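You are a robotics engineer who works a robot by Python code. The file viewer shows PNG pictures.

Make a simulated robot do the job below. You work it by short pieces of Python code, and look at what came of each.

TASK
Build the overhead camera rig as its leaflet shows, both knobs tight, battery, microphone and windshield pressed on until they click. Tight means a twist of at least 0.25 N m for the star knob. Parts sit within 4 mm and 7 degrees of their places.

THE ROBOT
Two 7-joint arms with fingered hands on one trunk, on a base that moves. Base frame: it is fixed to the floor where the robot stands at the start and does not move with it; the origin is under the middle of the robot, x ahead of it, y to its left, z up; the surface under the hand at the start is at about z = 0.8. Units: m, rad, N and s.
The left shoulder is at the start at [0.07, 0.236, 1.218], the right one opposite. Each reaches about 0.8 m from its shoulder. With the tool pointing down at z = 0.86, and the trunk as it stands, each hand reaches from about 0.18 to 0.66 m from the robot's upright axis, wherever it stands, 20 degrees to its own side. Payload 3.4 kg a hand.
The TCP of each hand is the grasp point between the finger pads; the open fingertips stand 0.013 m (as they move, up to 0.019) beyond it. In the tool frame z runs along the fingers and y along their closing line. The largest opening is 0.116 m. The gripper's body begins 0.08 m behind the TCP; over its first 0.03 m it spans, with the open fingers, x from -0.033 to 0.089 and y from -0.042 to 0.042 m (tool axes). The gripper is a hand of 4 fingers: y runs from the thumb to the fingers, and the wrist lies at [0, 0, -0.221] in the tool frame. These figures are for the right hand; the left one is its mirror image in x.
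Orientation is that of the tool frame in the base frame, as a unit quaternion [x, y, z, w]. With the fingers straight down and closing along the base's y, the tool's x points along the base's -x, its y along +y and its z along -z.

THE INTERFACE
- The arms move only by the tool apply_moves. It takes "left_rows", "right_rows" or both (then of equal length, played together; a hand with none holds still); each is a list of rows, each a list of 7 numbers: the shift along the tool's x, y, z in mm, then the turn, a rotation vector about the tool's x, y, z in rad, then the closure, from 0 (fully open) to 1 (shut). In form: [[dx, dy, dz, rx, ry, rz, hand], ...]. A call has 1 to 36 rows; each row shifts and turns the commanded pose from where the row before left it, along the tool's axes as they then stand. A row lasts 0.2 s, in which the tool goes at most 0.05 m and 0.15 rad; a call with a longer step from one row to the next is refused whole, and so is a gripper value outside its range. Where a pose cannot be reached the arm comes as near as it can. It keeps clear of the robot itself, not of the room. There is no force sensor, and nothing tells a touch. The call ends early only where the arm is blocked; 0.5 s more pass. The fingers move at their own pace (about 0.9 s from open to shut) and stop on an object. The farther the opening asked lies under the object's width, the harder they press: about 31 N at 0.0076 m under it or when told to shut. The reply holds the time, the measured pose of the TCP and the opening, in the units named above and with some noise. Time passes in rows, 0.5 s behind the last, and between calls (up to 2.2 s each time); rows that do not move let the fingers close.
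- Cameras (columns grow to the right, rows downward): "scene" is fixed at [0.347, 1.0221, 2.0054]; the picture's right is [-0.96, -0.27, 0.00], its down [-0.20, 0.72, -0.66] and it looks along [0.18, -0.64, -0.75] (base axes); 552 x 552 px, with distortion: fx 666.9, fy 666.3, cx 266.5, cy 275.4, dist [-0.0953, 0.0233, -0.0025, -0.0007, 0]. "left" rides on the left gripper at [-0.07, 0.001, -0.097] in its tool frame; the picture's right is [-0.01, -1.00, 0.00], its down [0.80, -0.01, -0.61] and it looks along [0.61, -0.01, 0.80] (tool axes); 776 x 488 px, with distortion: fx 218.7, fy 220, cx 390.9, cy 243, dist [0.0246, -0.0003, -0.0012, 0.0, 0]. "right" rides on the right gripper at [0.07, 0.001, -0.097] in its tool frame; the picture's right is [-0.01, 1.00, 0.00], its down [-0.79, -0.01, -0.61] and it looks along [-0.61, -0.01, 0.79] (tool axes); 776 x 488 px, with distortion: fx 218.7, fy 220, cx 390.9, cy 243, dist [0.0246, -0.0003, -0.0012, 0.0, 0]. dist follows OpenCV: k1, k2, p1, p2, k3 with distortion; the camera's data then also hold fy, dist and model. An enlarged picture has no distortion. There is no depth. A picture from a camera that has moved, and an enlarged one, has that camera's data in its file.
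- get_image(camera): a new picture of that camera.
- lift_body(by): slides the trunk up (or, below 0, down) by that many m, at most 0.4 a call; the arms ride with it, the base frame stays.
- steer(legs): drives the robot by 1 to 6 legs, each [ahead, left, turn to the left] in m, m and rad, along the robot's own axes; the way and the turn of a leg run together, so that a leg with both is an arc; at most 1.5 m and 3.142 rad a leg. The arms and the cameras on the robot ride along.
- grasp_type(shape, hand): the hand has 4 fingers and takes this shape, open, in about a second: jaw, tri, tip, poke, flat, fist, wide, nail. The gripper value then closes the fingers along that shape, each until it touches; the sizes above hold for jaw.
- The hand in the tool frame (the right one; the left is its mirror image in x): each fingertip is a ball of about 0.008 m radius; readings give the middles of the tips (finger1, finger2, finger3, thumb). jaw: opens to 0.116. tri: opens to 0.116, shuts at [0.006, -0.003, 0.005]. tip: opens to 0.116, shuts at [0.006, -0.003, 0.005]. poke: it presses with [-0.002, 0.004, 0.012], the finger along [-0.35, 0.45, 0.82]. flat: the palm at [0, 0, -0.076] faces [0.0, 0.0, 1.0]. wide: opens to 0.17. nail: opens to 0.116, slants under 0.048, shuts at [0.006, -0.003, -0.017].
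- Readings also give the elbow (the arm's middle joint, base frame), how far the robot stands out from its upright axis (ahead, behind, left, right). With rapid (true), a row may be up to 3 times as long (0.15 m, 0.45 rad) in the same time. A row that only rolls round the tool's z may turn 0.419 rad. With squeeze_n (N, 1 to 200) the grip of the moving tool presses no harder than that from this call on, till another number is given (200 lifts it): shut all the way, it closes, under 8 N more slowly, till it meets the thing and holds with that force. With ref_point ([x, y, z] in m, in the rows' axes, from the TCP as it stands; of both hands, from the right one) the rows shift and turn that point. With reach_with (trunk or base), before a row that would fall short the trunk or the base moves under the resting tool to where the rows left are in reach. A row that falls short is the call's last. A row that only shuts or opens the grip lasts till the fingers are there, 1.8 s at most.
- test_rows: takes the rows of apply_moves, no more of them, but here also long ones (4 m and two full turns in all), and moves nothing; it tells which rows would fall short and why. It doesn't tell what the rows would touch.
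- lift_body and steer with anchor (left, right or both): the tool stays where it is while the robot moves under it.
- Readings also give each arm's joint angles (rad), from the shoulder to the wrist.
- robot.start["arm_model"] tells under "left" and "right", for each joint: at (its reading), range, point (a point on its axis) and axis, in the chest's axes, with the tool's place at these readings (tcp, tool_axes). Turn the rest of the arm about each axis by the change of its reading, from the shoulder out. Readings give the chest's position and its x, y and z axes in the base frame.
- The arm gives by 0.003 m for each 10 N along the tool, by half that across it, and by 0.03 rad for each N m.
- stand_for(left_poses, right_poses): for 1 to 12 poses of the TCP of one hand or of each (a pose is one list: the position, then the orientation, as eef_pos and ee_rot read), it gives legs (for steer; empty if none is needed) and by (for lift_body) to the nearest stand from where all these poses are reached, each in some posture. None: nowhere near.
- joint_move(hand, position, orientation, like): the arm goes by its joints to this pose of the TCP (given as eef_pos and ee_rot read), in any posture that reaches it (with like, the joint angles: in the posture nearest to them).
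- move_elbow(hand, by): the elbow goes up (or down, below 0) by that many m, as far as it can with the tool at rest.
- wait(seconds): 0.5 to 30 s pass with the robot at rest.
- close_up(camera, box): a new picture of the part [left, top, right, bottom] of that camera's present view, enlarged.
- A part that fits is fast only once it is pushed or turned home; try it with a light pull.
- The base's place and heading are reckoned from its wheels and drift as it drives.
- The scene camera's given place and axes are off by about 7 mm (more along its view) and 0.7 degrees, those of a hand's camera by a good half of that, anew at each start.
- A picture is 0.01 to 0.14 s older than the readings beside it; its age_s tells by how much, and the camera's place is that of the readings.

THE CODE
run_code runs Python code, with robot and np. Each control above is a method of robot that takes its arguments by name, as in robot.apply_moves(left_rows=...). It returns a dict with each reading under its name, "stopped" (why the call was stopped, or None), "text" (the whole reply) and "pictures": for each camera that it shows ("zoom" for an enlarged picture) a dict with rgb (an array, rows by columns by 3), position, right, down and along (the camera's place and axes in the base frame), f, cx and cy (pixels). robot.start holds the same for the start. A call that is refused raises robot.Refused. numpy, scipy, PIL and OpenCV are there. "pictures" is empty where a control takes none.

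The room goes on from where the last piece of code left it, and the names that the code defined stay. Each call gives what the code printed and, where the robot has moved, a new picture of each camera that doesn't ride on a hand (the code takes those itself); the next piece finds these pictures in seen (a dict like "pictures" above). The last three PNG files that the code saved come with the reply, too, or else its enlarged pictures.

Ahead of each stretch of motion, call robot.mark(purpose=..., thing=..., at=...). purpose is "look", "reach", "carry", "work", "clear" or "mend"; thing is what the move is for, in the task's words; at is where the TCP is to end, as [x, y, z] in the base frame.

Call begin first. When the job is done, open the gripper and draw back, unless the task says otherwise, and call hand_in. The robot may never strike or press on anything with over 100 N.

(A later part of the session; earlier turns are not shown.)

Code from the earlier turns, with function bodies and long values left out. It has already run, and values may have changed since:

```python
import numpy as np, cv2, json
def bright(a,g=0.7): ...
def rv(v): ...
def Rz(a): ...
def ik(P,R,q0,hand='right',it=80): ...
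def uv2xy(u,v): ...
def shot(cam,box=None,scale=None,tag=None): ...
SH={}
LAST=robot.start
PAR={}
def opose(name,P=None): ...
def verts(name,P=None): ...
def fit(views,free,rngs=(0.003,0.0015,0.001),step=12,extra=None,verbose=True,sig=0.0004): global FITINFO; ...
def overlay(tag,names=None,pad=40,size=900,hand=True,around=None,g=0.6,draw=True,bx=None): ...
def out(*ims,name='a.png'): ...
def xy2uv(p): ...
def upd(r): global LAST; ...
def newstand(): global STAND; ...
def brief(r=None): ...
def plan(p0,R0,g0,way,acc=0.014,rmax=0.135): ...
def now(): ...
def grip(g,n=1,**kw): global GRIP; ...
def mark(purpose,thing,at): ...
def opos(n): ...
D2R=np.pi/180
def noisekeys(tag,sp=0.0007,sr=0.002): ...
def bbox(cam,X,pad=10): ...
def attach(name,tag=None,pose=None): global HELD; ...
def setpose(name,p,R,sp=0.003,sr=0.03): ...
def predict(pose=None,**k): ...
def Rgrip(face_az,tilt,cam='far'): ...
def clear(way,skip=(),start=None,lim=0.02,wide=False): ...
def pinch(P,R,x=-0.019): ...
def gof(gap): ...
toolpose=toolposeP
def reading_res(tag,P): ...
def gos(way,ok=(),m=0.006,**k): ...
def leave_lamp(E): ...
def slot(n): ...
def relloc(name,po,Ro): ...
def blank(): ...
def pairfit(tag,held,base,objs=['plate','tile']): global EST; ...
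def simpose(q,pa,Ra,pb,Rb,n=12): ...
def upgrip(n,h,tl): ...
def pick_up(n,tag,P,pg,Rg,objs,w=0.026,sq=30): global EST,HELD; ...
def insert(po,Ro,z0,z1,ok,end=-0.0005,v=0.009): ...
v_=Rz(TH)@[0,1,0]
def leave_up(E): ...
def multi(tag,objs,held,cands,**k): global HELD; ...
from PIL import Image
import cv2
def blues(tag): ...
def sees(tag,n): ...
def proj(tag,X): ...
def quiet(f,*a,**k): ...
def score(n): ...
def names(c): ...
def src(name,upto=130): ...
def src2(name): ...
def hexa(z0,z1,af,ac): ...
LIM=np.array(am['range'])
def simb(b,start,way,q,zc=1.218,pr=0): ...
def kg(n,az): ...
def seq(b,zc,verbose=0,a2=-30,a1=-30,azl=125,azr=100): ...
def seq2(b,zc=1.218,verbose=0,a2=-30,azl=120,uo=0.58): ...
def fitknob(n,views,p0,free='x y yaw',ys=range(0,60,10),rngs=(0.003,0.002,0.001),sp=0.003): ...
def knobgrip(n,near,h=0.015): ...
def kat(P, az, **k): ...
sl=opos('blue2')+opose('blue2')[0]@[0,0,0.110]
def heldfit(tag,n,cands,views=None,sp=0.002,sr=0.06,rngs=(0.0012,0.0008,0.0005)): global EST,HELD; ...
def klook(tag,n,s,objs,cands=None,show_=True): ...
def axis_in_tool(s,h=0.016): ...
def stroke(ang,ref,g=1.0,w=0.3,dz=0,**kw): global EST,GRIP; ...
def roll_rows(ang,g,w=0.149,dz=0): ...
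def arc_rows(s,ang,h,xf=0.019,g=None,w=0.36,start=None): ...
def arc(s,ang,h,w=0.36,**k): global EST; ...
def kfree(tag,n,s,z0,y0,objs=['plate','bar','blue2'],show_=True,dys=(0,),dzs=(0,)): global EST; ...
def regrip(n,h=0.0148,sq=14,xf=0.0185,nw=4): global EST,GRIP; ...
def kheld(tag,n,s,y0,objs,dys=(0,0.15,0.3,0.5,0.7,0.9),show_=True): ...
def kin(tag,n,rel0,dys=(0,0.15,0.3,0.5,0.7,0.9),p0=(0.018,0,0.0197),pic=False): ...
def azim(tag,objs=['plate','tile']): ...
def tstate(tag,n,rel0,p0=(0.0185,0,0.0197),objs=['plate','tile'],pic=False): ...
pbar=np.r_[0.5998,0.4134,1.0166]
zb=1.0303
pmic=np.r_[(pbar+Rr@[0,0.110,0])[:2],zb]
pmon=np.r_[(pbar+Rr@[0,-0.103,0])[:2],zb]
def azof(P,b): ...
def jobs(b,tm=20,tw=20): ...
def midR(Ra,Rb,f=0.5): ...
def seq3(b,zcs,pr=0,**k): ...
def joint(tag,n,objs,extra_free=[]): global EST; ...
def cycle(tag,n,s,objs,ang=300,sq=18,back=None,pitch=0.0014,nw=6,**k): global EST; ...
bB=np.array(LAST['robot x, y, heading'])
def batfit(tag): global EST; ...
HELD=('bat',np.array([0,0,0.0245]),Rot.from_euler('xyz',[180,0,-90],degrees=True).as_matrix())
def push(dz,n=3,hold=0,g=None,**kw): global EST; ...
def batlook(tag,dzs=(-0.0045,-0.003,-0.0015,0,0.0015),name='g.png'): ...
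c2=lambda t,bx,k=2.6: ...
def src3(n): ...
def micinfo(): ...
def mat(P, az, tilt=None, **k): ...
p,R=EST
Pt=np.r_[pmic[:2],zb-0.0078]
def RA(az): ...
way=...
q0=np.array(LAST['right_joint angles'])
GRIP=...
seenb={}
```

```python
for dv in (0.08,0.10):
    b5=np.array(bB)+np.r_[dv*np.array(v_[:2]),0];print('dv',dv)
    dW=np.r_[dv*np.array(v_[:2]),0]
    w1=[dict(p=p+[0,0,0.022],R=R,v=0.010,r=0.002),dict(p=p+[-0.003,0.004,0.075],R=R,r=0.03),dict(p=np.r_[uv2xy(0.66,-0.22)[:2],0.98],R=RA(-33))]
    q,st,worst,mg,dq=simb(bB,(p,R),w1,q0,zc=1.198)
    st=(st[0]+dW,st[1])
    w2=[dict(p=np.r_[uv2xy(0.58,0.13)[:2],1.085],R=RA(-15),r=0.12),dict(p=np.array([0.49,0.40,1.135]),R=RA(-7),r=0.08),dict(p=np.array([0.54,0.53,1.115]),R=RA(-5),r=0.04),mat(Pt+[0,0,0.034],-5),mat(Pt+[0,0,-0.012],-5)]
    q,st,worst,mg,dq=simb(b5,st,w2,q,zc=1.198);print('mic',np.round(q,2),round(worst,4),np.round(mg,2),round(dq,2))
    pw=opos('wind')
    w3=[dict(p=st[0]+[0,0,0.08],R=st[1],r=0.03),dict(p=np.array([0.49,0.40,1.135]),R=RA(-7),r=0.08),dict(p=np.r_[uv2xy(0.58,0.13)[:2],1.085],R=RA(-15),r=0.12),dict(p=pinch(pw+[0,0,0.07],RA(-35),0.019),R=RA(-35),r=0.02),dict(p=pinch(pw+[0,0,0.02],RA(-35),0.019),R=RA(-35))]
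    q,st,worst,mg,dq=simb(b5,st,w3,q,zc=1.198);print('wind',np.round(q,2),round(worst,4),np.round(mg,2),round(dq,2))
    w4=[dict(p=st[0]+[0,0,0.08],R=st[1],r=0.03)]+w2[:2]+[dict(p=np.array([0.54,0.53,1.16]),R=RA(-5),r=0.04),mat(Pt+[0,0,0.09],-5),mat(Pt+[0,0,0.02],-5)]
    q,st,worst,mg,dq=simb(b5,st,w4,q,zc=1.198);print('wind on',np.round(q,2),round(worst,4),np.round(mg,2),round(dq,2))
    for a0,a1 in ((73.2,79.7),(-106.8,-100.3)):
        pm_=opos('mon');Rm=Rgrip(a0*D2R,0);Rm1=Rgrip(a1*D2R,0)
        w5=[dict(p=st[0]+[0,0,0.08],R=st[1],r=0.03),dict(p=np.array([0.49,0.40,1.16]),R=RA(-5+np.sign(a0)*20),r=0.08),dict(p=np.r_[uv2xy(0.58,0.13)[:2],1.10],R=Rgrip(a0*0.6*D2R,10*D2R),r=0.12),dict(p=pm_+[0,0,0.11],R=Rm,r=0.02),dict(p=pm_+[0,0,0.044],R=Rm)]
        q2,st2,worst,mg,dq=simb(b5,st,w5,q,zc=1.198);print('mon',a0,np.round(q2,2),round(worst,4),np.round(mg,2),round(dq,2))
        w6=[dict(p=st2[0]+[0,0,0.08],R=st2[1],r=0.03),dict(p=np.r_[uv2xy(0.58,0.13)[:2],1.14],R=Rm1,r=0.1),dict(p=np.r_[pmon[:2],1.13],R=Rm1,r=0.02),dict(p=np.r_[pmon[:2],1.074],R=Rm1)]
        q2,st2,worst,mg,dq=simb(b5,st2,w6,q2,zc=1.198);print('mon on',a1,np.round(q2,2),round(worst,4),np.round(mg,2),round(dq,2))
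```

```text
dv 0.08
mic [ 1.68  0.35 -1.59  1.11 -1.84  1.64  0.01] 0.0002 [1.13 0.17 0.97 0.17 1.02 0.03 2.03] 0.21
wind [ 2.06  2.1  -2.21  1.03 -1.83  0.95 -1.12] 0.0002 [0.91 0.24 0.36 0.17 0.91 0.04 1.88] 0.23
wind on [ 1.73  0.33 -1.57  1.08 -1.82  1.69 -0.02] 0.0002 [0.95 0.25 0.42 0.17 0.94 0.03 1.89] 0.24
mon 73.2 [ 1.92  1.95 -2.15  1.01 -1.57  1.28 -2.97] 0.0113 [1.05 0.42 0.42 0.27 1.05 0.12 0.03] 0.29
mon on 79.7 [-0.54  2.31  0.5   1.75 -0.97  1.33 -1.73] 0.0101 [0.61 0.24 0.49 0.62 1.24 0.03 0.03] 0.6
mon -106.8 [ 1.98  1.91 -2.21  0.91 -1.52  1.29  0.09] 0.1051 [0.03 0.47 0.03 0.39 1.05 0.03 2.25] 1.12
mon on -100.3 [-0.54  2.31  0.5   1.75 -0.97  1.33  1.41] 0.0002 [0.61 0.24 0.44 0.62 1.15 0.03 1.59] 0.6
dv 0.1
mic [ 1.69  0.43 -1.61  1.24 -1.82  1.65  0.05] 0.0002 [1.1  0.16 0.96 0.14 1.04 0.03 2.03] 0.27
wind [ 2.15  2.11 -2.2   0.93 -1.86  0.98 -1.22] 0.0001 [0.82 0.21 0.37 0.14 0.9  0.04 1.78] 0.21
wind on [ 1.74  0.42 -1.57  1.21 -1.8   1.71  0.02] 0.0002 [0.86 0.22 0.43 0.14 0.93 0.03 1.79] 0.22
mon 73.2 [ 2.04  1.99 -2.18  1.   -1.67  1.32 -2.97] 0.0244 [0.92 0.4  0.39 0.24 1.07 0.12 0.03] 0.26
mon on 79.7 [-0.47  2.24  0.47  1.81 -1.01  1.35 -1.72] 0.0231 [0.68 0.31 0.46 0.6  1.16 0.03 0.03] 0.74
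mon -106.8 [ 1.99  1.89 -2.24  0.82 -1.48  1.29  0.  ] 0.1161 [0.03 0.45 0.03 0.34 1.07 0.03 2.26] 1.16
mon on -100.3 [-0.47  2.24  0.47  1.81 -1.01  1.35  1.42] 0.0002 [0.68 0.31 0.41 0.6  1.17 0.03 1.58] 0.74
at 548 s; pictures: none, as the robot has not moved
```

```python
hv=mat(Pt+[0,0,0.034],-3)
mark('carry','microphone',mat(Pt,-3)['p'])
w1=[dict(p=p+[0,0,0.022],R=R,v=0.010,r=0.002),dict(p=p+[-0.003,0.004,0.07],R=R,r=0.03),dict(p=np.r_[uv2xy(0.69,-0.24)[:2],0.97],R=RA(-35))]
gos(w1,ok=['tray'])
shot('right',[200,0,600,440],3,'r136');shot('scene',bbox('scene',now()[0]+np.array([[0,0,0.04],[0,0,-0.06]]),25),6,'s136')
noisekeys('r136')
heldfit('136','mic',[((dx,0,dz),(0,0,0)) for dx in (-0.001,0,0.001) for dz in (0,0.002)],views=['r136'],sr=0.03,rngs=(0.0006,0.0004,0.0003));micinfo()
out(overlay('r136',['mic'],pad=200,size=850),overlay('s136',['mic'],pad=120,size=850),name='g.png')
```

```text
clearance: 8 rows; {'held-tray': (10.8, 1, '')}
drift fix [0.4 0.1 0.4]
8 rows; err mm [ 0.8 -1.3 -0.3] deg [-0.02 -0.26  0.26]
t 550.5 pos [0.6402, -0.3558, 0.9697] q [0.94, -0.292, 0.168, 0.051] w 0.0105 j [1.663, 2.279, -1.646, 1.424, -1.805, 1.25, -1.035] el [0.2758, -0.2537, 1.185] base [0.0207, 0.1443, 0.752] cz 1.2015
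0.99 [ 7.5 -0.3 35. ] [-165.7  -14.6  -41.8] axis [19.9  1.2]
0.95 [ 6.5  0.4 35. ] [-165.9  -16.2  -41.3] axis [20.9  0.2]
0.81 [ 8.1  1.2 35.6] [-167.1  -16.1  -41.9] axis [20.1 -0.8]
0.79 [ 6.9 -0.3 36.5] [-165.9  -15.7  -41.9] axis [20.5  0.4]
axis point at pinch height (tool mm) [18.8  0.3  4.2] tilt in tool [20.3  1.3]
at 550 s; pictures: scene, g.png
```

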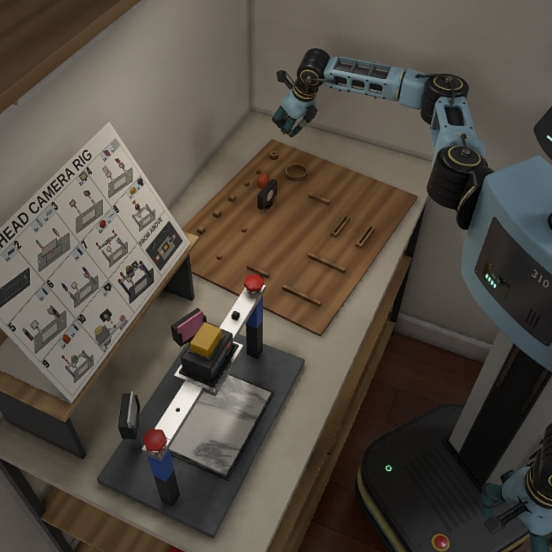

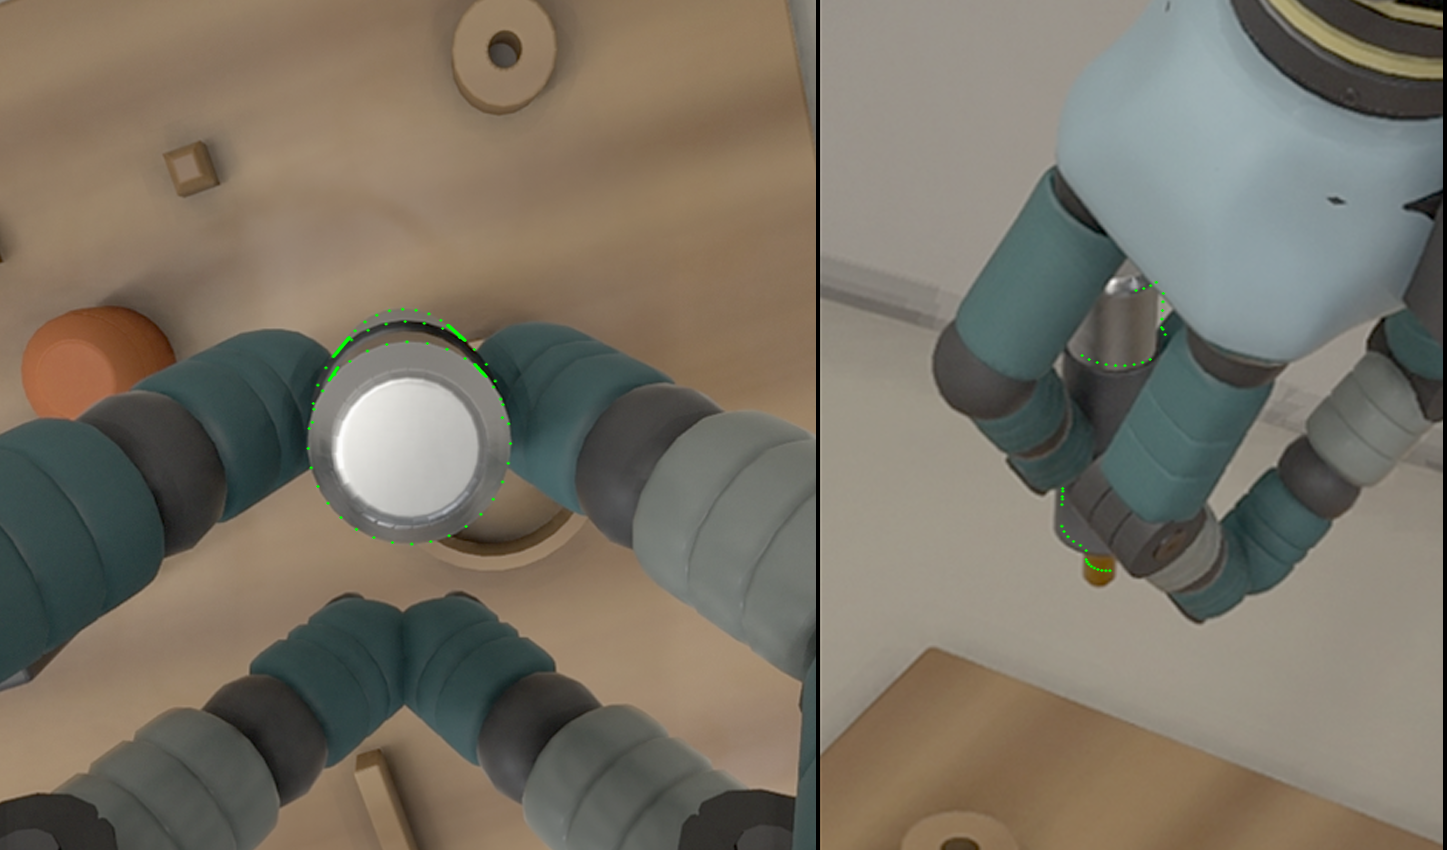

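```python
bb=LAST['robot x, y, heading'];a_=np.arctan2(v_[1],v_[0])-bb[2];d=0.085
r=upd(robot.steer(legs=[[float(d*np.cos(a_)),float(d*np.sin(a_)),0.0]]));print(r['stopped']);newstand();EST=None;brief()
bB=np.array(LAST['robot x, y, heading']);predict()
p,R=now()
hv=mat(Pt+[0,0,0.034],-3)
way=[dict(p=np.r_[uv2xy(0.60,0.13)[:2],1.10],R=RA(-17),r=0.12),dict(p=np.r_[uv2xy(0.50,0.35)[:2],1.125],R=RA(-9),r=0.06),dict(p=np.r_[uv2xy(0.425,0.47)[:2],1.11],R=RA(-5),r=0.05),dict(p=np.r_[uv2xy(0.44,0.61)[:2],1.095],R=RA(-3),r=0.04),hv]
b=clear(way,lim=0.04)
rows,Ps=plan(p,R,GRIP,way);print(len(rows));print(robot.test_rows(right_rows=rows[:36])['text'][:500])
print(xy2uv(*hv['p'][:2]) if xy2uv.__code__.co_argcount==2 else xy2uv(hv['p'][:2]))
q,st,worst,mg,dq=simb(bB,(p,R),way,np.array(LAST['right_joint angles']),zc=1.2,pr=3);print(mg,dq)
```

```text
None
t 552.4 pos [0.656, -0.2727, 0.9688] q [0.941, -0.292, 0.165, 0.05] w 0.0105 j [1.663, 2.278, -1.646, 1.419, -1.803, 1.251, -1.038] el [0.2934, -0.1709, 1.1847] base [0.0353, 0.2249, 0.754] cz 1.2002
clearance: 25 rows; {'held-knob1': (40.0, 15, ''), 'held-cam': (29.0, 22, ''), 'cam': (35.0, 22, [19.0, 8.0, 5.0]), 'held-bar': (26.2, 25, '')}
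25
every row is in reach
right fingertips at the last pose, as now bent (base frame): [[0.616, 0.513, 1.09], [0.581, 0.523, 1.076], [0.581, 0.533, 1.077], [0.616, 0.541, 1.09]]
[0.4988 0.6205]
3 [ 0.645 -0.208  0.999] [ 1.63  2.3  -1.56  1.66 -1.81  1.35 -0.91] 0.0
6 [ 0.63  -0.1    1.046] [ 1.6   2.29 -1.41  1.98 -1.78  1.52 -0.72] 0.0
9 [0.613 0.009 1.087] [ 1.6   2.11 -1.26  2.17 -1.71  1.7  -0.49] 0.0
12 [0.588 0.123 1.111] [ 1.59  1.79 -1.16  2.25 -1.65  1.86 -0.18] 0.0
15 [0.558 0.237 1.122] [ 1.69  1.36 -1.24  2.2  -1.64  1.98  0.12] 0.0002
18 [0.517 0.348 1.115] [ 1.74  0.95 -1.36  2.05 -1.65  1.96  0.33] 0.0
21 [0.523 0.463 1.102] [ 1.73  0.57 -1.44  1.64 -1.76  1.88  0.26] 0.0
24 [0.589 0.523 1.088] [ 1.72  0.34 -1.5   1.13 -1.85  1.76 -0.04] 0.0
25 [0.6   0.523 1.087] [ 1.72  0.33 -1.5   1.08 -1.86  1.74 -0.08] 0.0
[1.2102 0.2514 0.929  0.2598 1.0006 0.03   1.9742] 0.20685288303303673
at 552 s; pictures: scene
```

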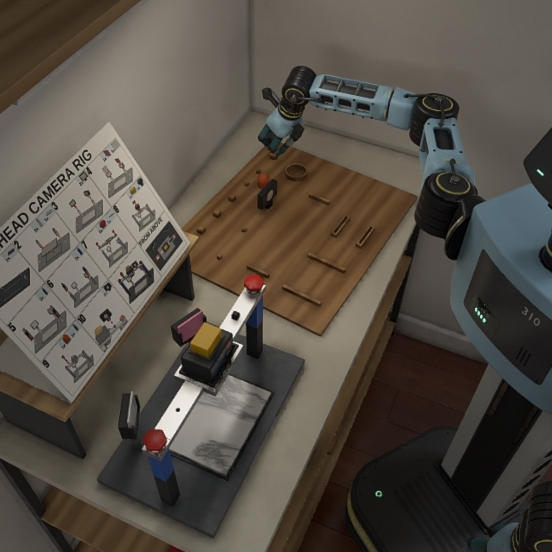

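```python
way[0]['p'][2]=1.09;way[1]['p'][2]=1.115;way[2]['p'][2]=1.105
gos(way,m=0.012);predict()
shot('right',[130,0,650,460],3,'r137');shot('scene',bbox('scene',np.array([pmic+[0,0,0.1],pmic+[0,0,-0.02],sl,pbar]),14),6,'s137')
noisekeys('r137',0.001)
out(overlay('r137',['mic','bar','cam','bat','knob2'],pad=60,size=850),overlay('s137',['mic','bar','cam','knob2'],pad=120,size=850),name='g.png')
```

```text
clearance: 25 rows; {}
drift fix [-1.5  1.8 -0.4]
25 rows; err mm [0.9 0.1 0.3] deg [-0.29 -0.25 -0.07]
t 558.7 pos [0.6, 0.5262, 1.087] q [0.984, -0.022, 0.178, 0.017] w 0.0104 j [1.833, 0.346, -1.686, 1.133, -1.696, 1.672, -0.021] el [0.4842, 0.2326, 1.2659] base [0.0353, 0.2249, 0.754] cz 1.1993
at 559 s; pictures: scene, g.png
```

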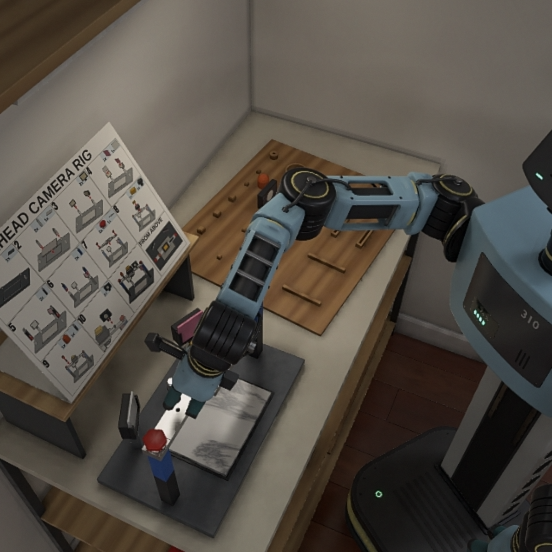

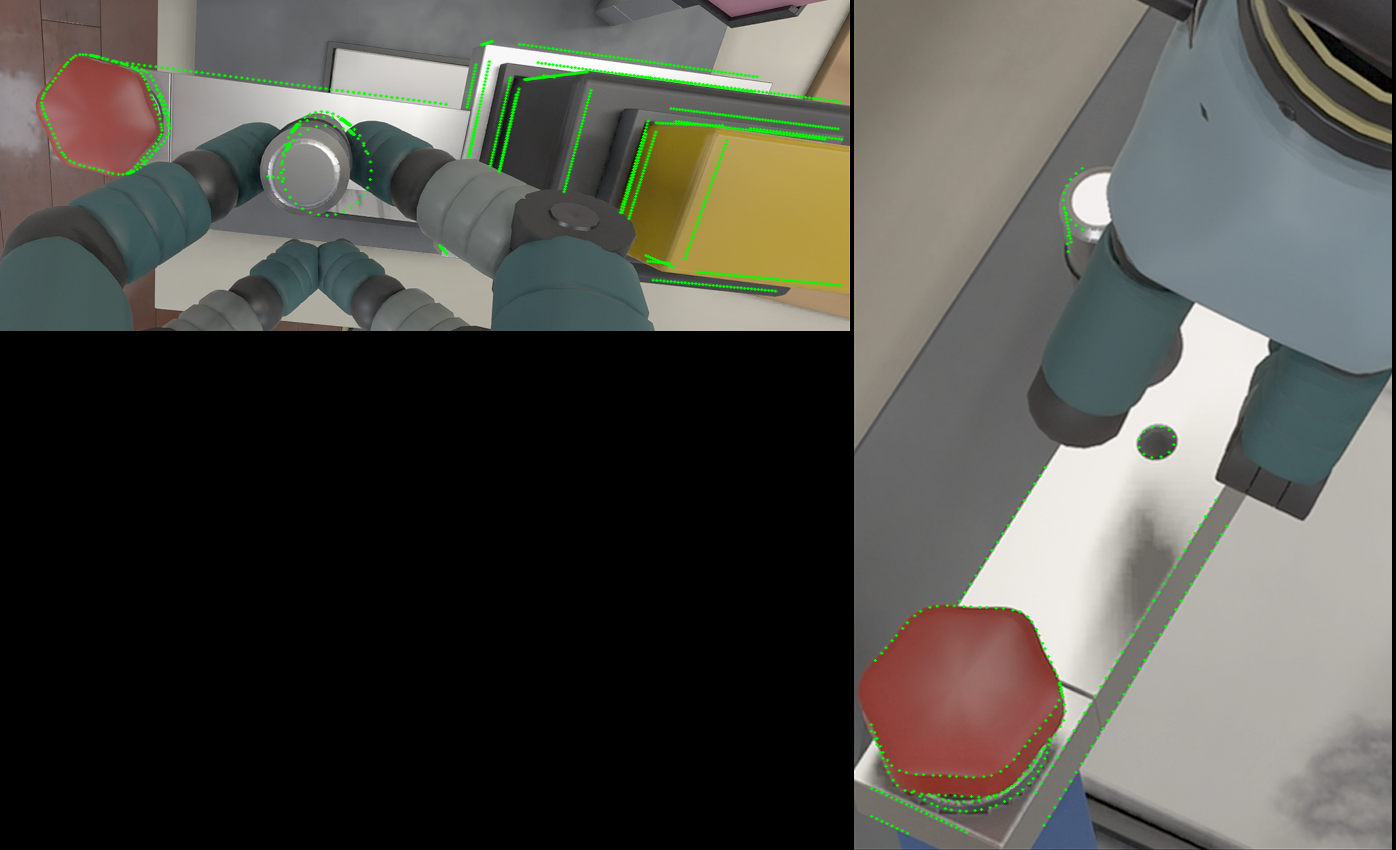

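```python
fr=noisekeys('r137',0.001)
fit({'r137':['bar','cam','bat','knob2']},fr+['s5.x','s5.y'],extra=lambda P:reading_res('r137',P)*0.7,rngs=(0.005,0.003,0.0015,0.001))
print({k[1]:v for k,v in FITINFO['blocks'].items()},{k:round(PAR[k],4) for k in ['s5.x','s5.y','s5.th']},np.round([PAR[k]*1000 for k in fr],1))
H0=HELD
cands=[]
for ax in (-0.06,-0.03,0,0.03):
    for ay in (-0.03,0,0.03):
        Rd=rv([ax,ay,0]);pin=np.array([0.019,0,0.0045]);cands.append((pin+Rd@(H0[1]-pin)-H0[1],(ax,ay,0)))
heldfit('137','mic',cands,views=['r137'],sr=0.03,rngs=(0.0006,0.0004,0.0003));micinfo()
out(overlay('r137',['mic','bar','cam','bat','knob2'],pad=60,size=1300),overlay('r137',['mic'],pad=60,size=500),name='g.png')
```

```text
fit n 495 inl 0.78 med 0.52
{'bar': (182, 0.86), 'cam': (172, 0.62), 'bat': (75, 0.77), 'knob2': (66, 0.98)} {'s5.x': 0.0001, 's5.y': -0.0052, 's5.th': -0.0044} [ 1.1 -3.4  1.   0.1 -0.6  0.6]
0.87 [ 5.6  0.4 34.5] [-165.6  -18.2  -41. ] axis [22.4 -0.6]
0.82 [ 7.8  0.7 36.7] [-168.9  -14.9  -40.9] axis [18.1 -1.1]
0.82 [ 7.  -0.2 35.6] [-166.4  -15.5  -41.3] axis [20.   0.3]
0.81 [ 8.1 -0.9 34.3] [-165.6  -14.1  -41.8] axis [19.6  1.6]
axis point at pinch height (tool mm) [18.5  0.   4.4] tilt in tool [23.1 -0.7]
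at 559 s; pictures: g.png
```

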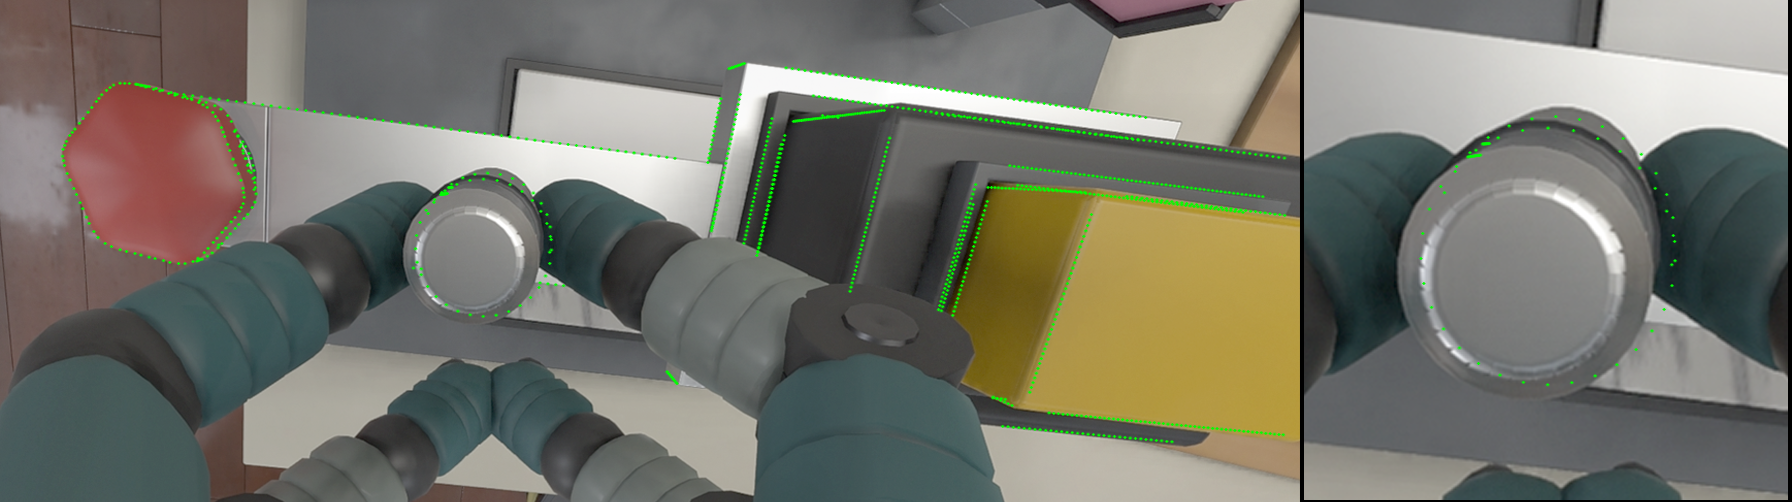

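```python
print(LAST['right_fingertips'])
pin=np.array([0.019,0,0.0045])
def tiltc(H0,axs,ays,dps=((0,0,0),)):
    c=[]
    for ax in axs:
        for ay in ays:
            for dp in dps:
                Rd=rv([ax,ay,0]);c.append((pin+Rd@(H0[1]-pin)-H0[1]+np.array(dp),(ax,ay,0)))
    return c
HELD=H0
heldfit('137','mic',tiltc(H0,(-0.12,-0.09,-0.06,-0.03),(-0.03,0,0.03,0.06)),views=['r137'],sr=0.03,rngs=(0.0006,0.0004,0.0003));micinfo()
V1=SH['r136'];V2=SH['r137']
def hcrop(t,box,k=14):
    V=SH[t];s=V['f']/218.7;x0=V['cx']+(box[0]-390.9)*s;y0=V['cy']+(box[1]-243)*s;kk=k/s
    return cv2.warpAffine(bright(V['rgb'],0.7),np.array([[kk,0,-kk*x0],[0,kk,-kk*y0]]),(int((box[2]-box[0])*k),int((box[3]-box[1])*k)),flags=cv2.INTER_CUBIC)
out(hcrop('r136',[350,155,435,245],7),hcrop('r137',[350,155,435,245],7),overlay('r137',['mic'],pad=60,size=600),name='g.png')
```

```text
[[0.0188, 0.0125, 0.0032], [-0.0194, 0.0054, 0.0034], [-0.0192, -0.0047, 0.0034], [0.0188, -0.0144, 0.0044]]
0.89 [ 6.8  2.7 34.3] [-169.5  -19.1  -40.4] axis [20.8 -4. ]
0.87 [ 5.6  0.4 34.5] [-165.6  -18.2  -41. ] axis [22.4 -0.6]
0.86 [ 6.1  2.9 36.3] [-170.2  -19.3  -40.4] axis [20.5 -4.7]
0.82 [ 7.8  0.7 36.7] [-168.9  -14.9  -40.9] axis [18.1 -1.1]
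axis point at pinch height (tool mm) [18.7  0.4  3.8] tilt in tool [21.3 -4.3]
at 559 s; pictures: g.png
```

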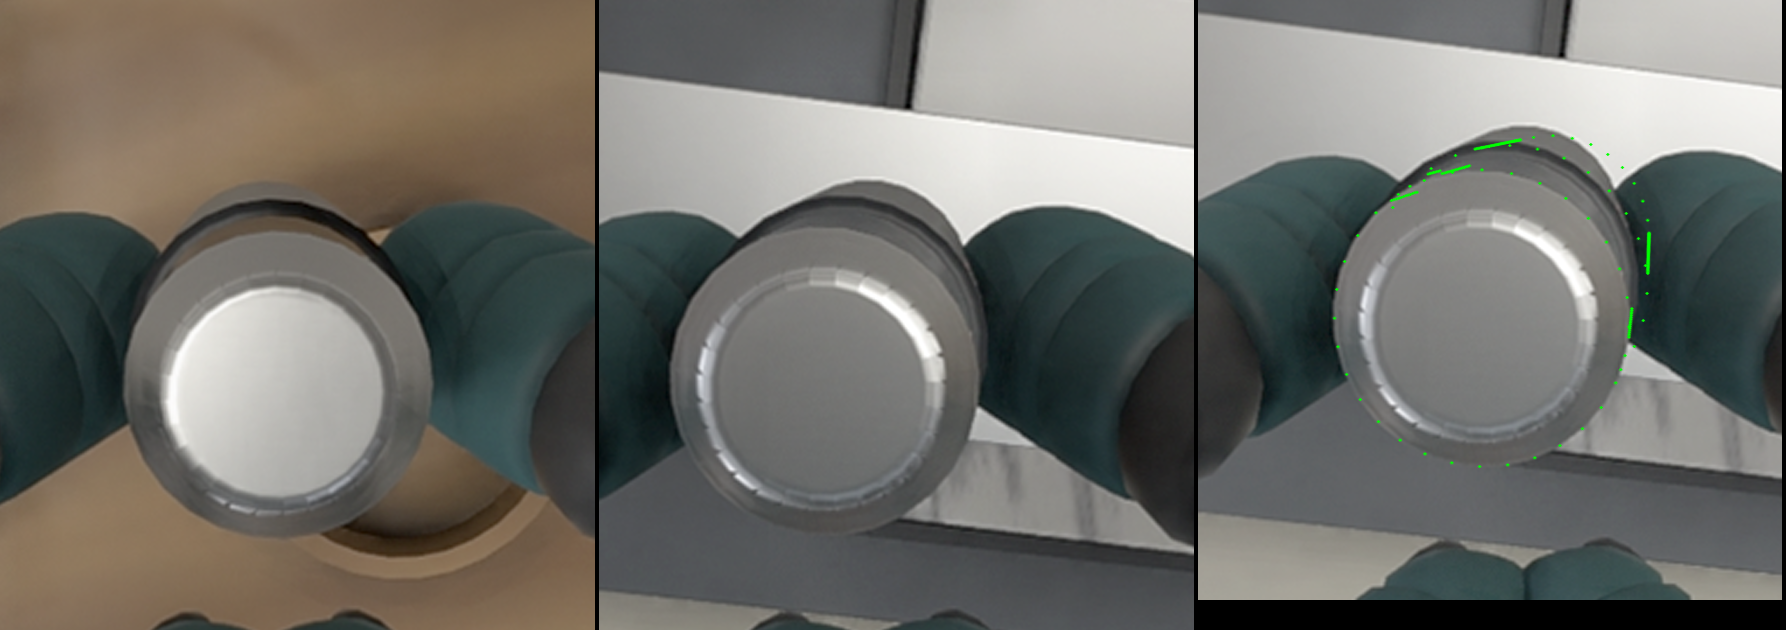

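```python
r=grip(1.0,4,squeeze_n=200);EST=None
def tipc(H0):
    t=np.array(LAST['right_fingertips']);a,b=t[0],t[3];mid=(a+b)/2;e=(a-b)/np.linalg.norm(a-b);return mid,np.degrees(np.arcsin(e[2]))
print(tipc(H0))
shot('right',[130,0,650,460],3,'r138');shot('scene',bbox('scene',np.array([pmic+[0,0,0.1],pmic+[0,0,-0.02],sl,pbar]),14),6,'s138')
fr=noisekeys('r138',0.001)
fit({'r138':['bar','cam','bat','knob2']},fr,extra=lambda P:reading_res('r138',P)*0.7,rngs=(0.003,0.0015,0.001))
print({k[1]:v for k,v in FITINFO['blocks'].items()},np.round([PAR[k]*1000 for k in fr],1))
HELD=H0
heldfit('138','mic',tiltc(H0,(-0.10,-0.07,-0.04,0),(-0.02,0.02),((0,0,0),(0,-0.001,0))),views=['r138'],sr=0.03,rngs=(0.0006,0.0004,0.0003));micinfo()
out(hcrop('r137',[350,155,435,245],7),hcrop('r138',[350,155,435,245],7),overlay('r138',['mic'],pad=60,size=600),name='g.png')
```

```text
w 0.0106 tips [[0.0188, 0.0125, 0.0032], [-0.0185, 0.0048, 0.0034], [-0.0192, -0.0047, 0.0034], [0.0189, -0.0129, 0.004]] pos [0.5999, 0.5264, 1.087]
(array([ 0.0188, -0.0002,  0.0036]), np.float64(-1.803981144610962))
fit n 497 inl 0.76 med 0.55
{'bar': (183, 0.85), 'cam': (172, 0.56), 'bat': (75, 0.79), 'knob2': (67, 0.99)} [ 1.5 -2.9  0.9  0.  -0.7  0.6]
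0.96 [ 6.8 -1.3 33.8] [-164.7  -15.9  -42.7] axis [21.4  0.9]
0.93 [ 7.   0.2 34.1] [-166.2  -16.7  -41.7] axis [21.  -0.5]
0.9 [ 6.   1.5 35. ] [-168.   -19.2  -41.7] axis [21.7 -3.4]
0.89 [ 6.6  1.2 32.4] [-166.9  -19.   -40.6] axis [22.3 -2. ]
axis point at pinch height (tool mm) [19.  -0.8  3.3] tilt in tool [21.9  1. ]
at 560 s; pictures: scene, g.png
```

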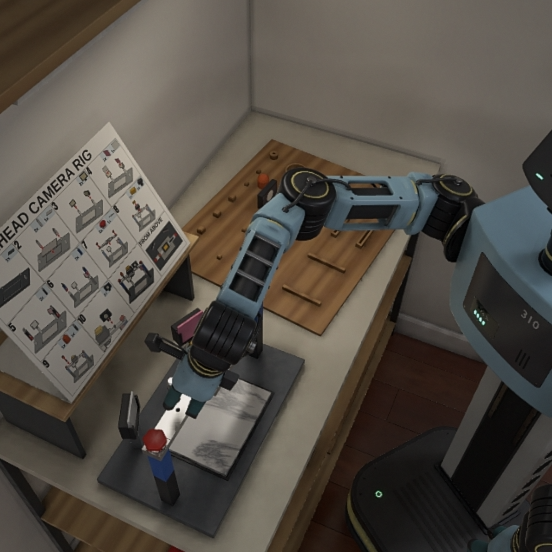

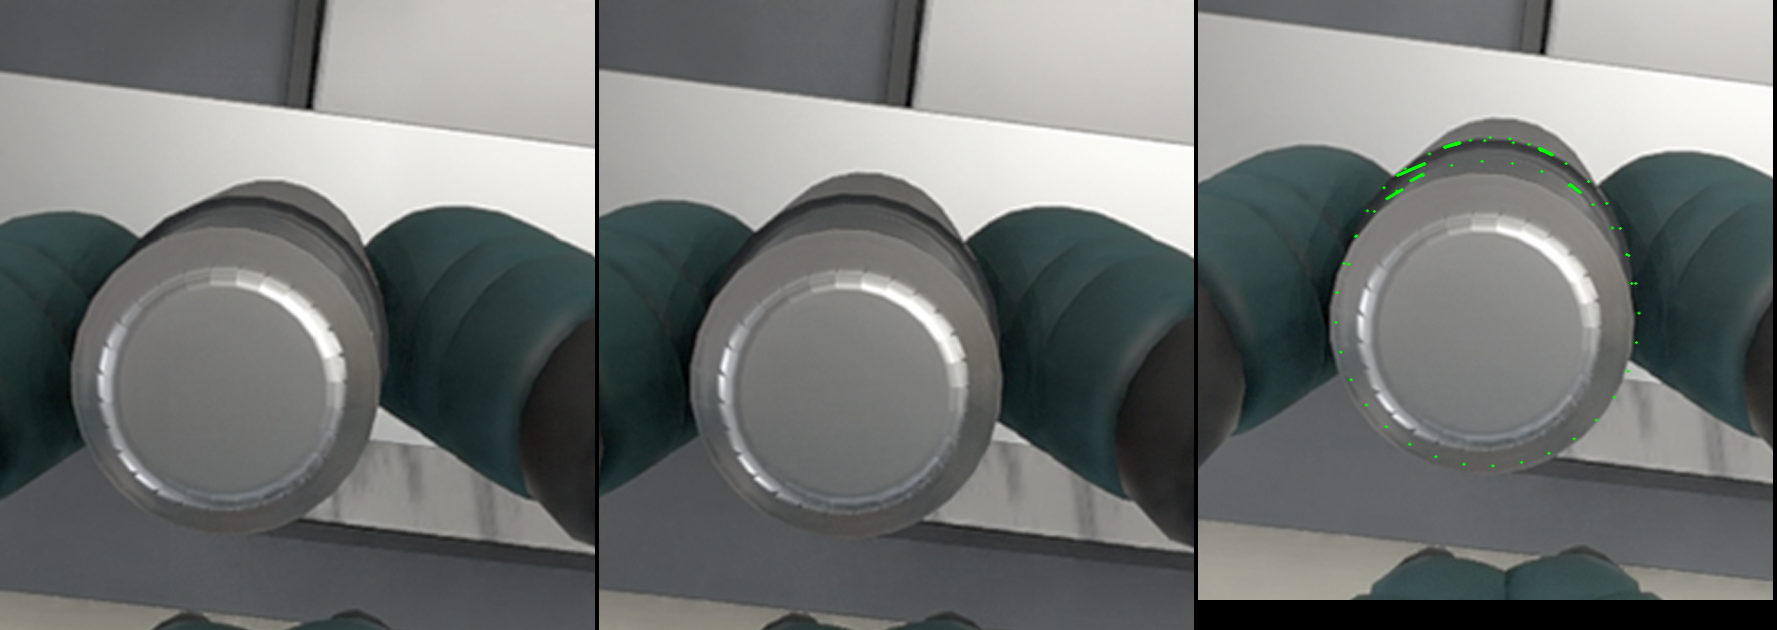

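```python
from scipy.optimize import least_squares
def nat(t,X):
    V=SH[t];s=V['f']/218.7;u=proj(t,X);return (u-[V['cx'],V['cy']])/s+[390.9,243]
def circ(po,Ro,h,r,n=180):
    a=np.linspace(0,2*np.pi,n,endpoint=False);return po+(np.c_[r*np.cos(a),r*np.sin(a),np.full(n,h)])@Ro.T
def seedmic(t,top,bot,box=(350,155),k=7):
    # top=(l,r,t,b) of top rim, bot=(x,y) apex of bottom rim, in crop px
    p,R=toolpose('r'+t)
    def pose(x):
        Rh=rv([x[3],x[4],0])@H0[2];pinp=np.array(x[:3]);return p+R@(pinp-Rh[:,2]*0.0328),R@Rh
    def f(x):
        po,Ro=pose(x);U=(nat('r'+t,circ(po,Ro,0.0638,0.0079,720))-box)*k;B=(nat('r'+t,circ(po,Ro,0.0078,0.0088,720))-box)*k;j=B[:,1].argmin()
        cb=(B[:,0].min()+B[:,0].max())/2
        return np.r_[U[:,0].min()-top[0],U[:,0].max()-top[1],U[:,1].min()-top[2],U[:,1].max()-top[3],(cb-bot[0])/3,B[j,1]-bot[1],(x[2]-0.004)/0.0005]
    s=least_squares(f,[0.019,0,0.004,0,0],x_scale=[1e-3,1e-3,1e-3,0.02,0.02],diff_step=None);print(np.round(s.x*1000,1),np.round(s.fun,1))
    po,Ro=pose(s.x);setpose('mic',po,Ro,sp=0.001,sr=0.02);attach('mic','r'+t);micinfo()
seedmic('138',(92,401,229,537),(267,172))
heldfit('138','mic',[((0,0,0),(0,0,0))],views=['r138'],sp=0.0005,sr=0.015,rngs=(0.0003,0.0002));micinfo()
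print('plug tip vs hole mm',np.round(1000*(opos('mic')-opose('mic')[0][:,2]*0.004-pmic),1),'axis deg',np.round(np.degrees(opose('mic')[0][:2,2]),1))
out(overlay('r138',['mic'],pad=60,size=800),overlay('s138',['mic','bar','cam','knob2'],pad=120,size=850),name='g.png')
```

```text
[ 19.3  -0.5   4.3 -25.5  11.3] [-0.   0.  -0.2  0.2  0.   0.   0.5]
in hand: p [ 8.3 -0.4 35.2] rot [-167.3  -15.1  -41.4]
axis point at pinch height (tool mm) [19.3 -0.5  4.3] tilt in tool [19.6 -0.2]
0.99 [ 8.3 -0.6 35. ] [-167.2  -15.1  -41.4] axis [19.3 -0.1]
axis point at pinch height (tool mm) [19.4 -0.6  4.2] tilt in tool [19.7 -0.1]
plug tip vs hole mm [ 1.9 -1.1 23. ] axis deg [-0.8  1.4]
at 560 s; pictures: g.png
```

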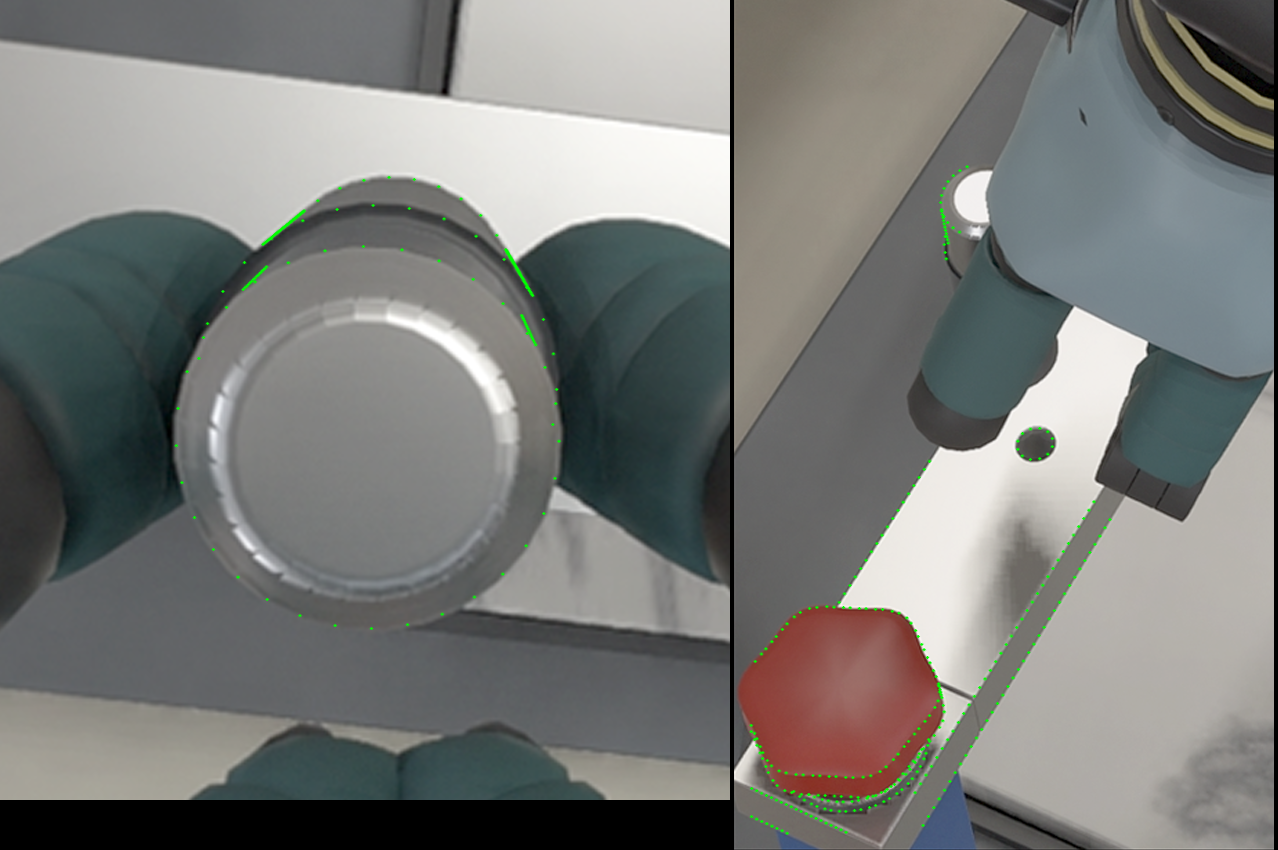

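```python
r=robot.get_image(camera='left');P=r['pictures']['left'];print(P['position'],P['along'],P['right'])
X=pmic;Y=np.array([P['right'],P['down'],P['along']])@(X-np.array(P['position']));print(Y,Y[:2]/Y[2]*P['f']+[P['cx'],P['cy']])
Image.fromarray(bright(P['rgb'],0.7)).save('g.png')
```

```text
[0.1436 0.74   1.1751] [-0.4377 -0.4223 -0.7938] [ 0.6911 -0.7228  0.0034]
[ 0.4862 -0.2423 -0.0011] [-94002.5655  47285.4155]
at 560 s; pictures: g.png
```

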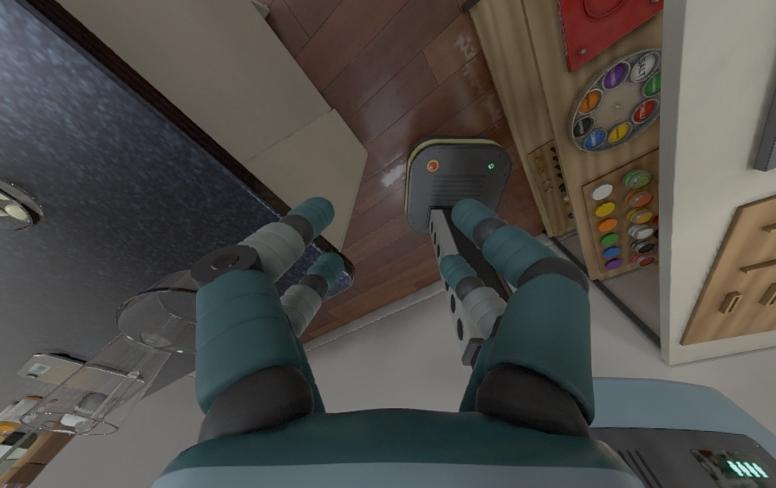

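```python
def barfit(t,objs=('bar','knob2','bat','cam'),rngs=(0.002,0.001,0.0007)):
    global EST
    shot('right',[130,0,650,460],3,'r'+t);shot('scene',bbox('scene',np.array([pmic+[0,0,0.11],pmic+[0,0,-0.02],sl,pbar]),14),6,'s'+t)
    fr=noisekeys('r'+t,0.001)
    fit({'r'+t:list(objs)},fr,extra=lambda P:reading_res('r'+t,P)*0.5,rngs=rngs,verbose=False)
    print({k[1]:v for k,v in FITINFO['blocks'].items()},np.round([PAR[k]*1000 for k in fr],1));EST=toolpose('r'+t)
def plugoff(): print('plug tip vs hole mm',np.round(1000*(opos('mic')-opose('mic')[0][:,2]*0.003-pmic),1),'axis deg',np.round(np.degrees(opose('mic')[0][:2,2]),1),'body bottom over bar',round(1000*(opos('mic')[2]+0.0078-zb),1))
gos([mat(Pt+[0,0,0.017],-3,v=0.008)],ok=['mic'],m=0.003);predict()
barfit('139')
heldfit('139','mic',tiltc(HELD,(-0.015,0,0.015),(-0.015,0,0.015)),views=['r139'],sp=0.0005,sr=0.015,rngs=(0.0003,0.0002));micinfo();plugoff()
out(overlay('r139',['mic','bar'],around=verts('mic'),pad=160,size=850),overlay('s139',['mic','bar','cam','knob2'],pad=120,size=850),name='g.png')
```

```text
clearance: 3 rows; {'held-bar': (9.2, 3, '')}
3 rows; err mm [-0.6 -0.9 -0.1] deg [-0.16  0.24  0.05]
t 560.8 pos [0.5977, 0.5263, 1.0696] q [0.985, -0.023, 0.169, 0.005] w 0.0106 j [1.803, 0.374, -1.686, 1.176, -1.702, 1.634, 0.007] el [0.4871, 0.2247, 1.2557] base [0.0353, 0.2249, 0.754] cz 1.1993
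{'bar': (190, 0.92), 'knob2': (71, 1.0), 'bat': (58, 0.81), 'cam': (160, 0.83)} [-0.1 -4.6  2.4  0.2 -1.2 -0.7]
0.99 [ 8.2 -0.6 34.9] [-166.7  -15.1  -41.5] axis [19.6  0.2]
0.99 [ 8.3 -0.7 35. ] [-166.7  -14.8  -41.7] axis [19.4  0.4]
0.99 [ 8.3 -0.5 35.1] [-167.3  -15.2  -41.2] axis [19.3 -0.1]
0.99 [ 8.4 -0.6 35. ] [-167.1  -15.   -41.4] axis [19.3 -0. ]
axis point at pinch height (tool mm) [19.5 -0.5  4.1] tilt in tool [20.   0.2]
plug tip vs hole mm [-0.5  0.4  5.5] axis deg [ 0.2 -0.2] body bottom over bar 16.3
at 561 s; pictures: scene, g.png
```

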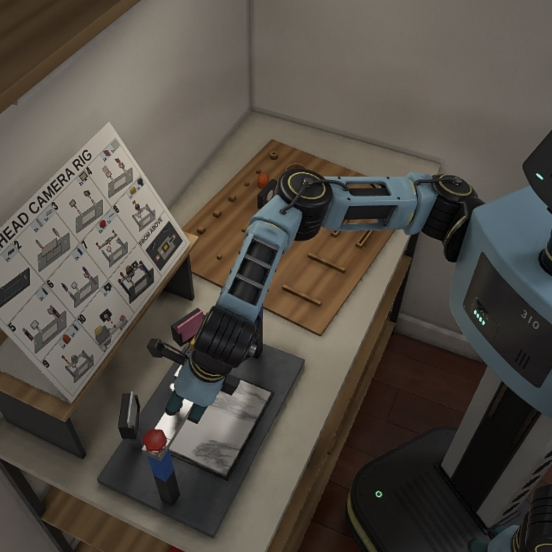

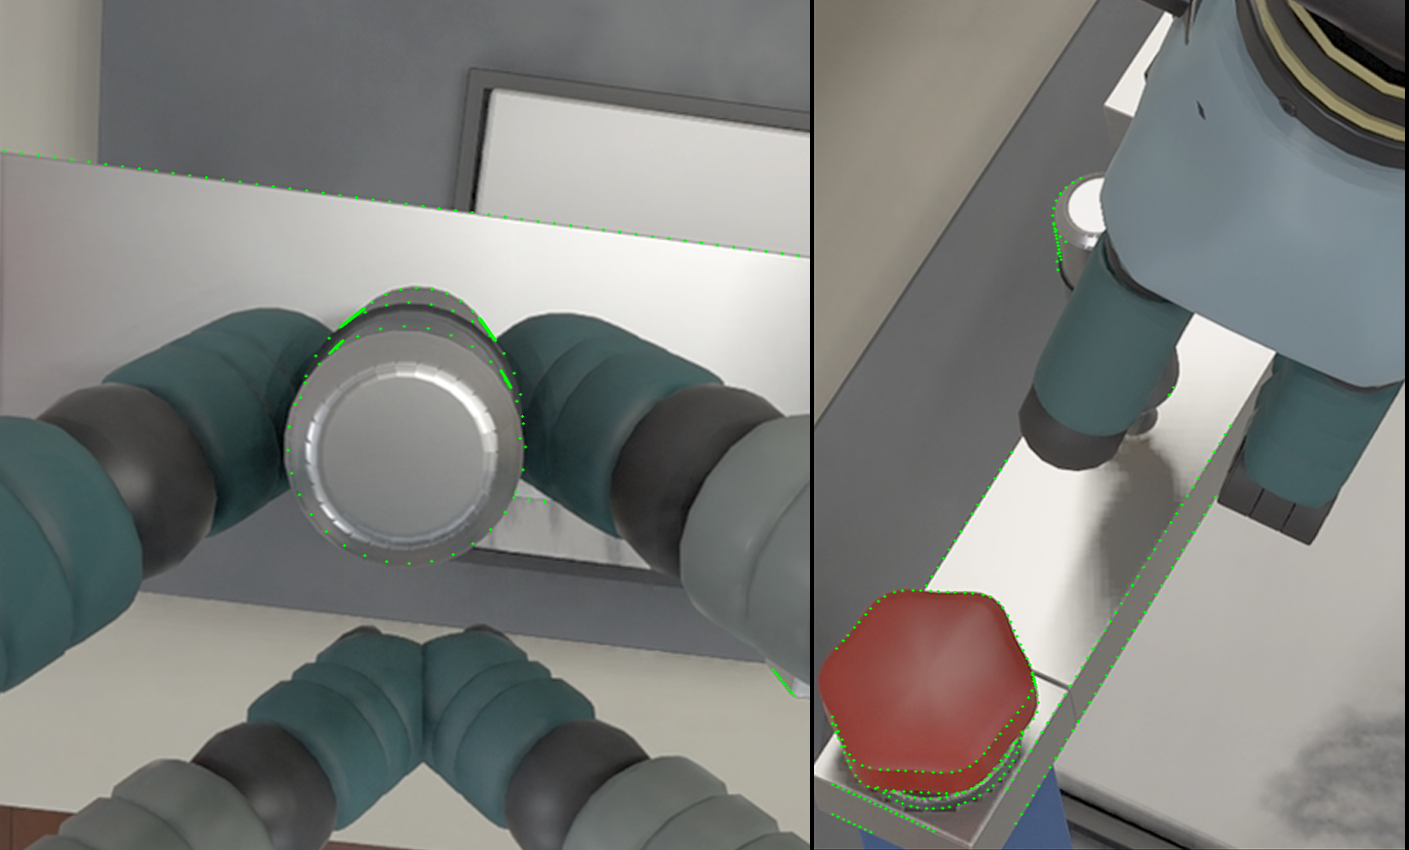

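```python
w0=mat(Pt+[0,0,0.0135],-3,v=0.003,r=0.0005);w0['R']=EST[1];w0['p']=Pt+[0,0,0.0135]-EST[1]@HELD[1]
gos([w0,dict(p=w0['p']-[0,0,0.0115],v=0.003)],ok=['mic','bar'],m=0.003);predict()
print(LAST['right_fingertips'])
barfit('140')
heldfit('140','mic',tiltc(HELD,(-0.02,0,0.02),(-0.02,0,0.02),((0,0,0),(0.001,0,-0.003))),views=['r140'],sp=0.001,sr=0.015,rngs=(0.0003,0.0002));micinfo();plugoff()
out(overlay('r140',['mic','bar'],around=verts('mic'),pad=160,size=850),overlay('s140',['mic','bar','cam','knob2'],pad=120,size=850),name='g.png')
```

```text
clearance: 5 rows; {'held-bar': (-5.8, 5, ''), 'bar': (13.5, 5, [-19.0, 8.0, 5.0])}
Traceback (most recent call last):
  File "code239", line 2, in <module>
    gos([w0,dict(p=w0['p']-[0,0,0.0115],v=0.003)],ok=['mic','bar'],m=0.003);predict()
    ~~~^^^^^^^^^^^^^^^^^^^^^^^^^^^^^^^^^^^^^^^^^^^^^^^^^^^^^^^^^^^^^^^^^^^^
  File "code78", line 9, in gos
    def gos(way,ok=(),m=0.006,**k): safe(way,ok,m);return go(way,**k)
                                    ~~~~^^^^^^^^^^
  File "code78", line 8, in safe
    if bad or 'every row' not in t: raise Exception(str(bad)+t[:400])
                                    ^^^^^^^^^^^^^^^^^^^^^^^^^^^^^^^^^
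Exception: {'held-bar': (np.float64(-0.005772135126372868), 5, '')}every row is in reach
right fingertips at the last pose, as now bent (base frame): [[0.616, 0.512, 1.059], [0.581, 0.522, 1.046], [0.581, 0.532, 1.046], [0.617, 0.538, 1.059]]
at 561 s; pictures: scene
```

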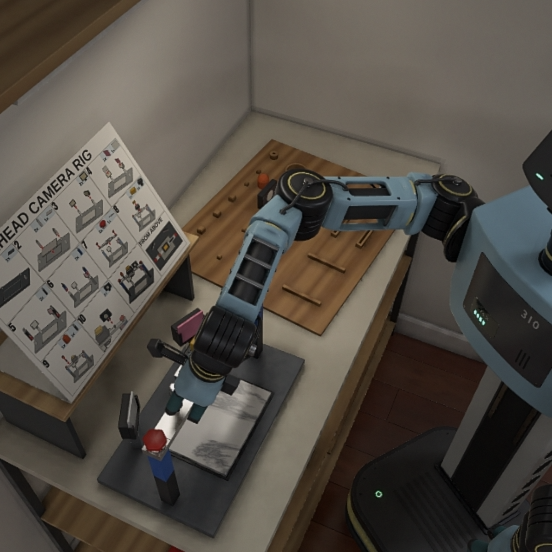

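```python
gos([w0,dict(p=w0['p']-[0,0,0.0115],v=0.003)],ok=['held-bar'],m=0.003);predict()
print(LAST['right_fingertips'])
barfit('140')
heldfit('140','mic',tiltc(HELD,(-0.02,0,0.02),(-0.02,0,0.02),((0,0,0),(0.001,0,-0.003))),views=['r140'],sp=0.001,sr=0.015,rngs=(0.0003,0.0002));micinfo();plugoff()
out(overlay('r140',['mic','bar'],around=verts('mic'),pad=160,size=850),overlay('s140',['mic','bar','cam','knob2'],pad=120,size=850),name='g.png')
```

```text
clearance: 5 rows; {'held-bar': (-5.8, 5, ''), 'bar': (13.5, 5, [-19.0, 8.0, 5.0])}
5 rows; err mm [-1.4 -2.2  1.1] deg [-0.03  0.3  -0.1 ]
t 562.4 pos [0.597, 0.525, 1.0557] q [0.985, -0.023, 0.169, 0.005] w 0.0106 j [1.782, 0.382, -1.695, 1.194, -1.714, 1.611, 0.021] el [0.4916, 0.2256, 1.2523] base [0.0353, 0.2249, 0.754] cz 1.1993
[[0.0188, 0.0125, 0.0032], [-0.0185, 0.0048, 0.0034], [-0.0192, -0.0047, 0.0034], [0.0189, -0.0129, 0.004]]
{'bar': (207, 0.98), 'knob2': (75, 1.0), 'bat': (38, 0.92), 'cam': (140, 0.86)} [-0.  -2.1  0.6  1.1 -0.8  0.3]
0.99 [ 8.6 -0.7 34.9] [-167.2  -14.7  -41.4] axis [19.   0.1]
0.98 [ 8.4 -0.8 35. ] [-166.8  -14.8  -41.4] axis [19.3  0.4]
0.96 [ 9.  -0.1 35. ] [-168.   -14.8  -41. ] axis [18.7 -0.4]
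0.96 [ 9.3 -0.7 32.5] [-166.9  -14.7  -41.4] axis [19.2  0.4]
axis point at pinch height (tool mm) [19.5 -0.6  3.9] tilt in tool [19.4  0.1]
plug tip vs hole mm [ 0.  -0.5 -7.2] axis deg [-0.3  0.1] body bottom over bar 3.6
at 562 s; pictures: scene, g.png
```

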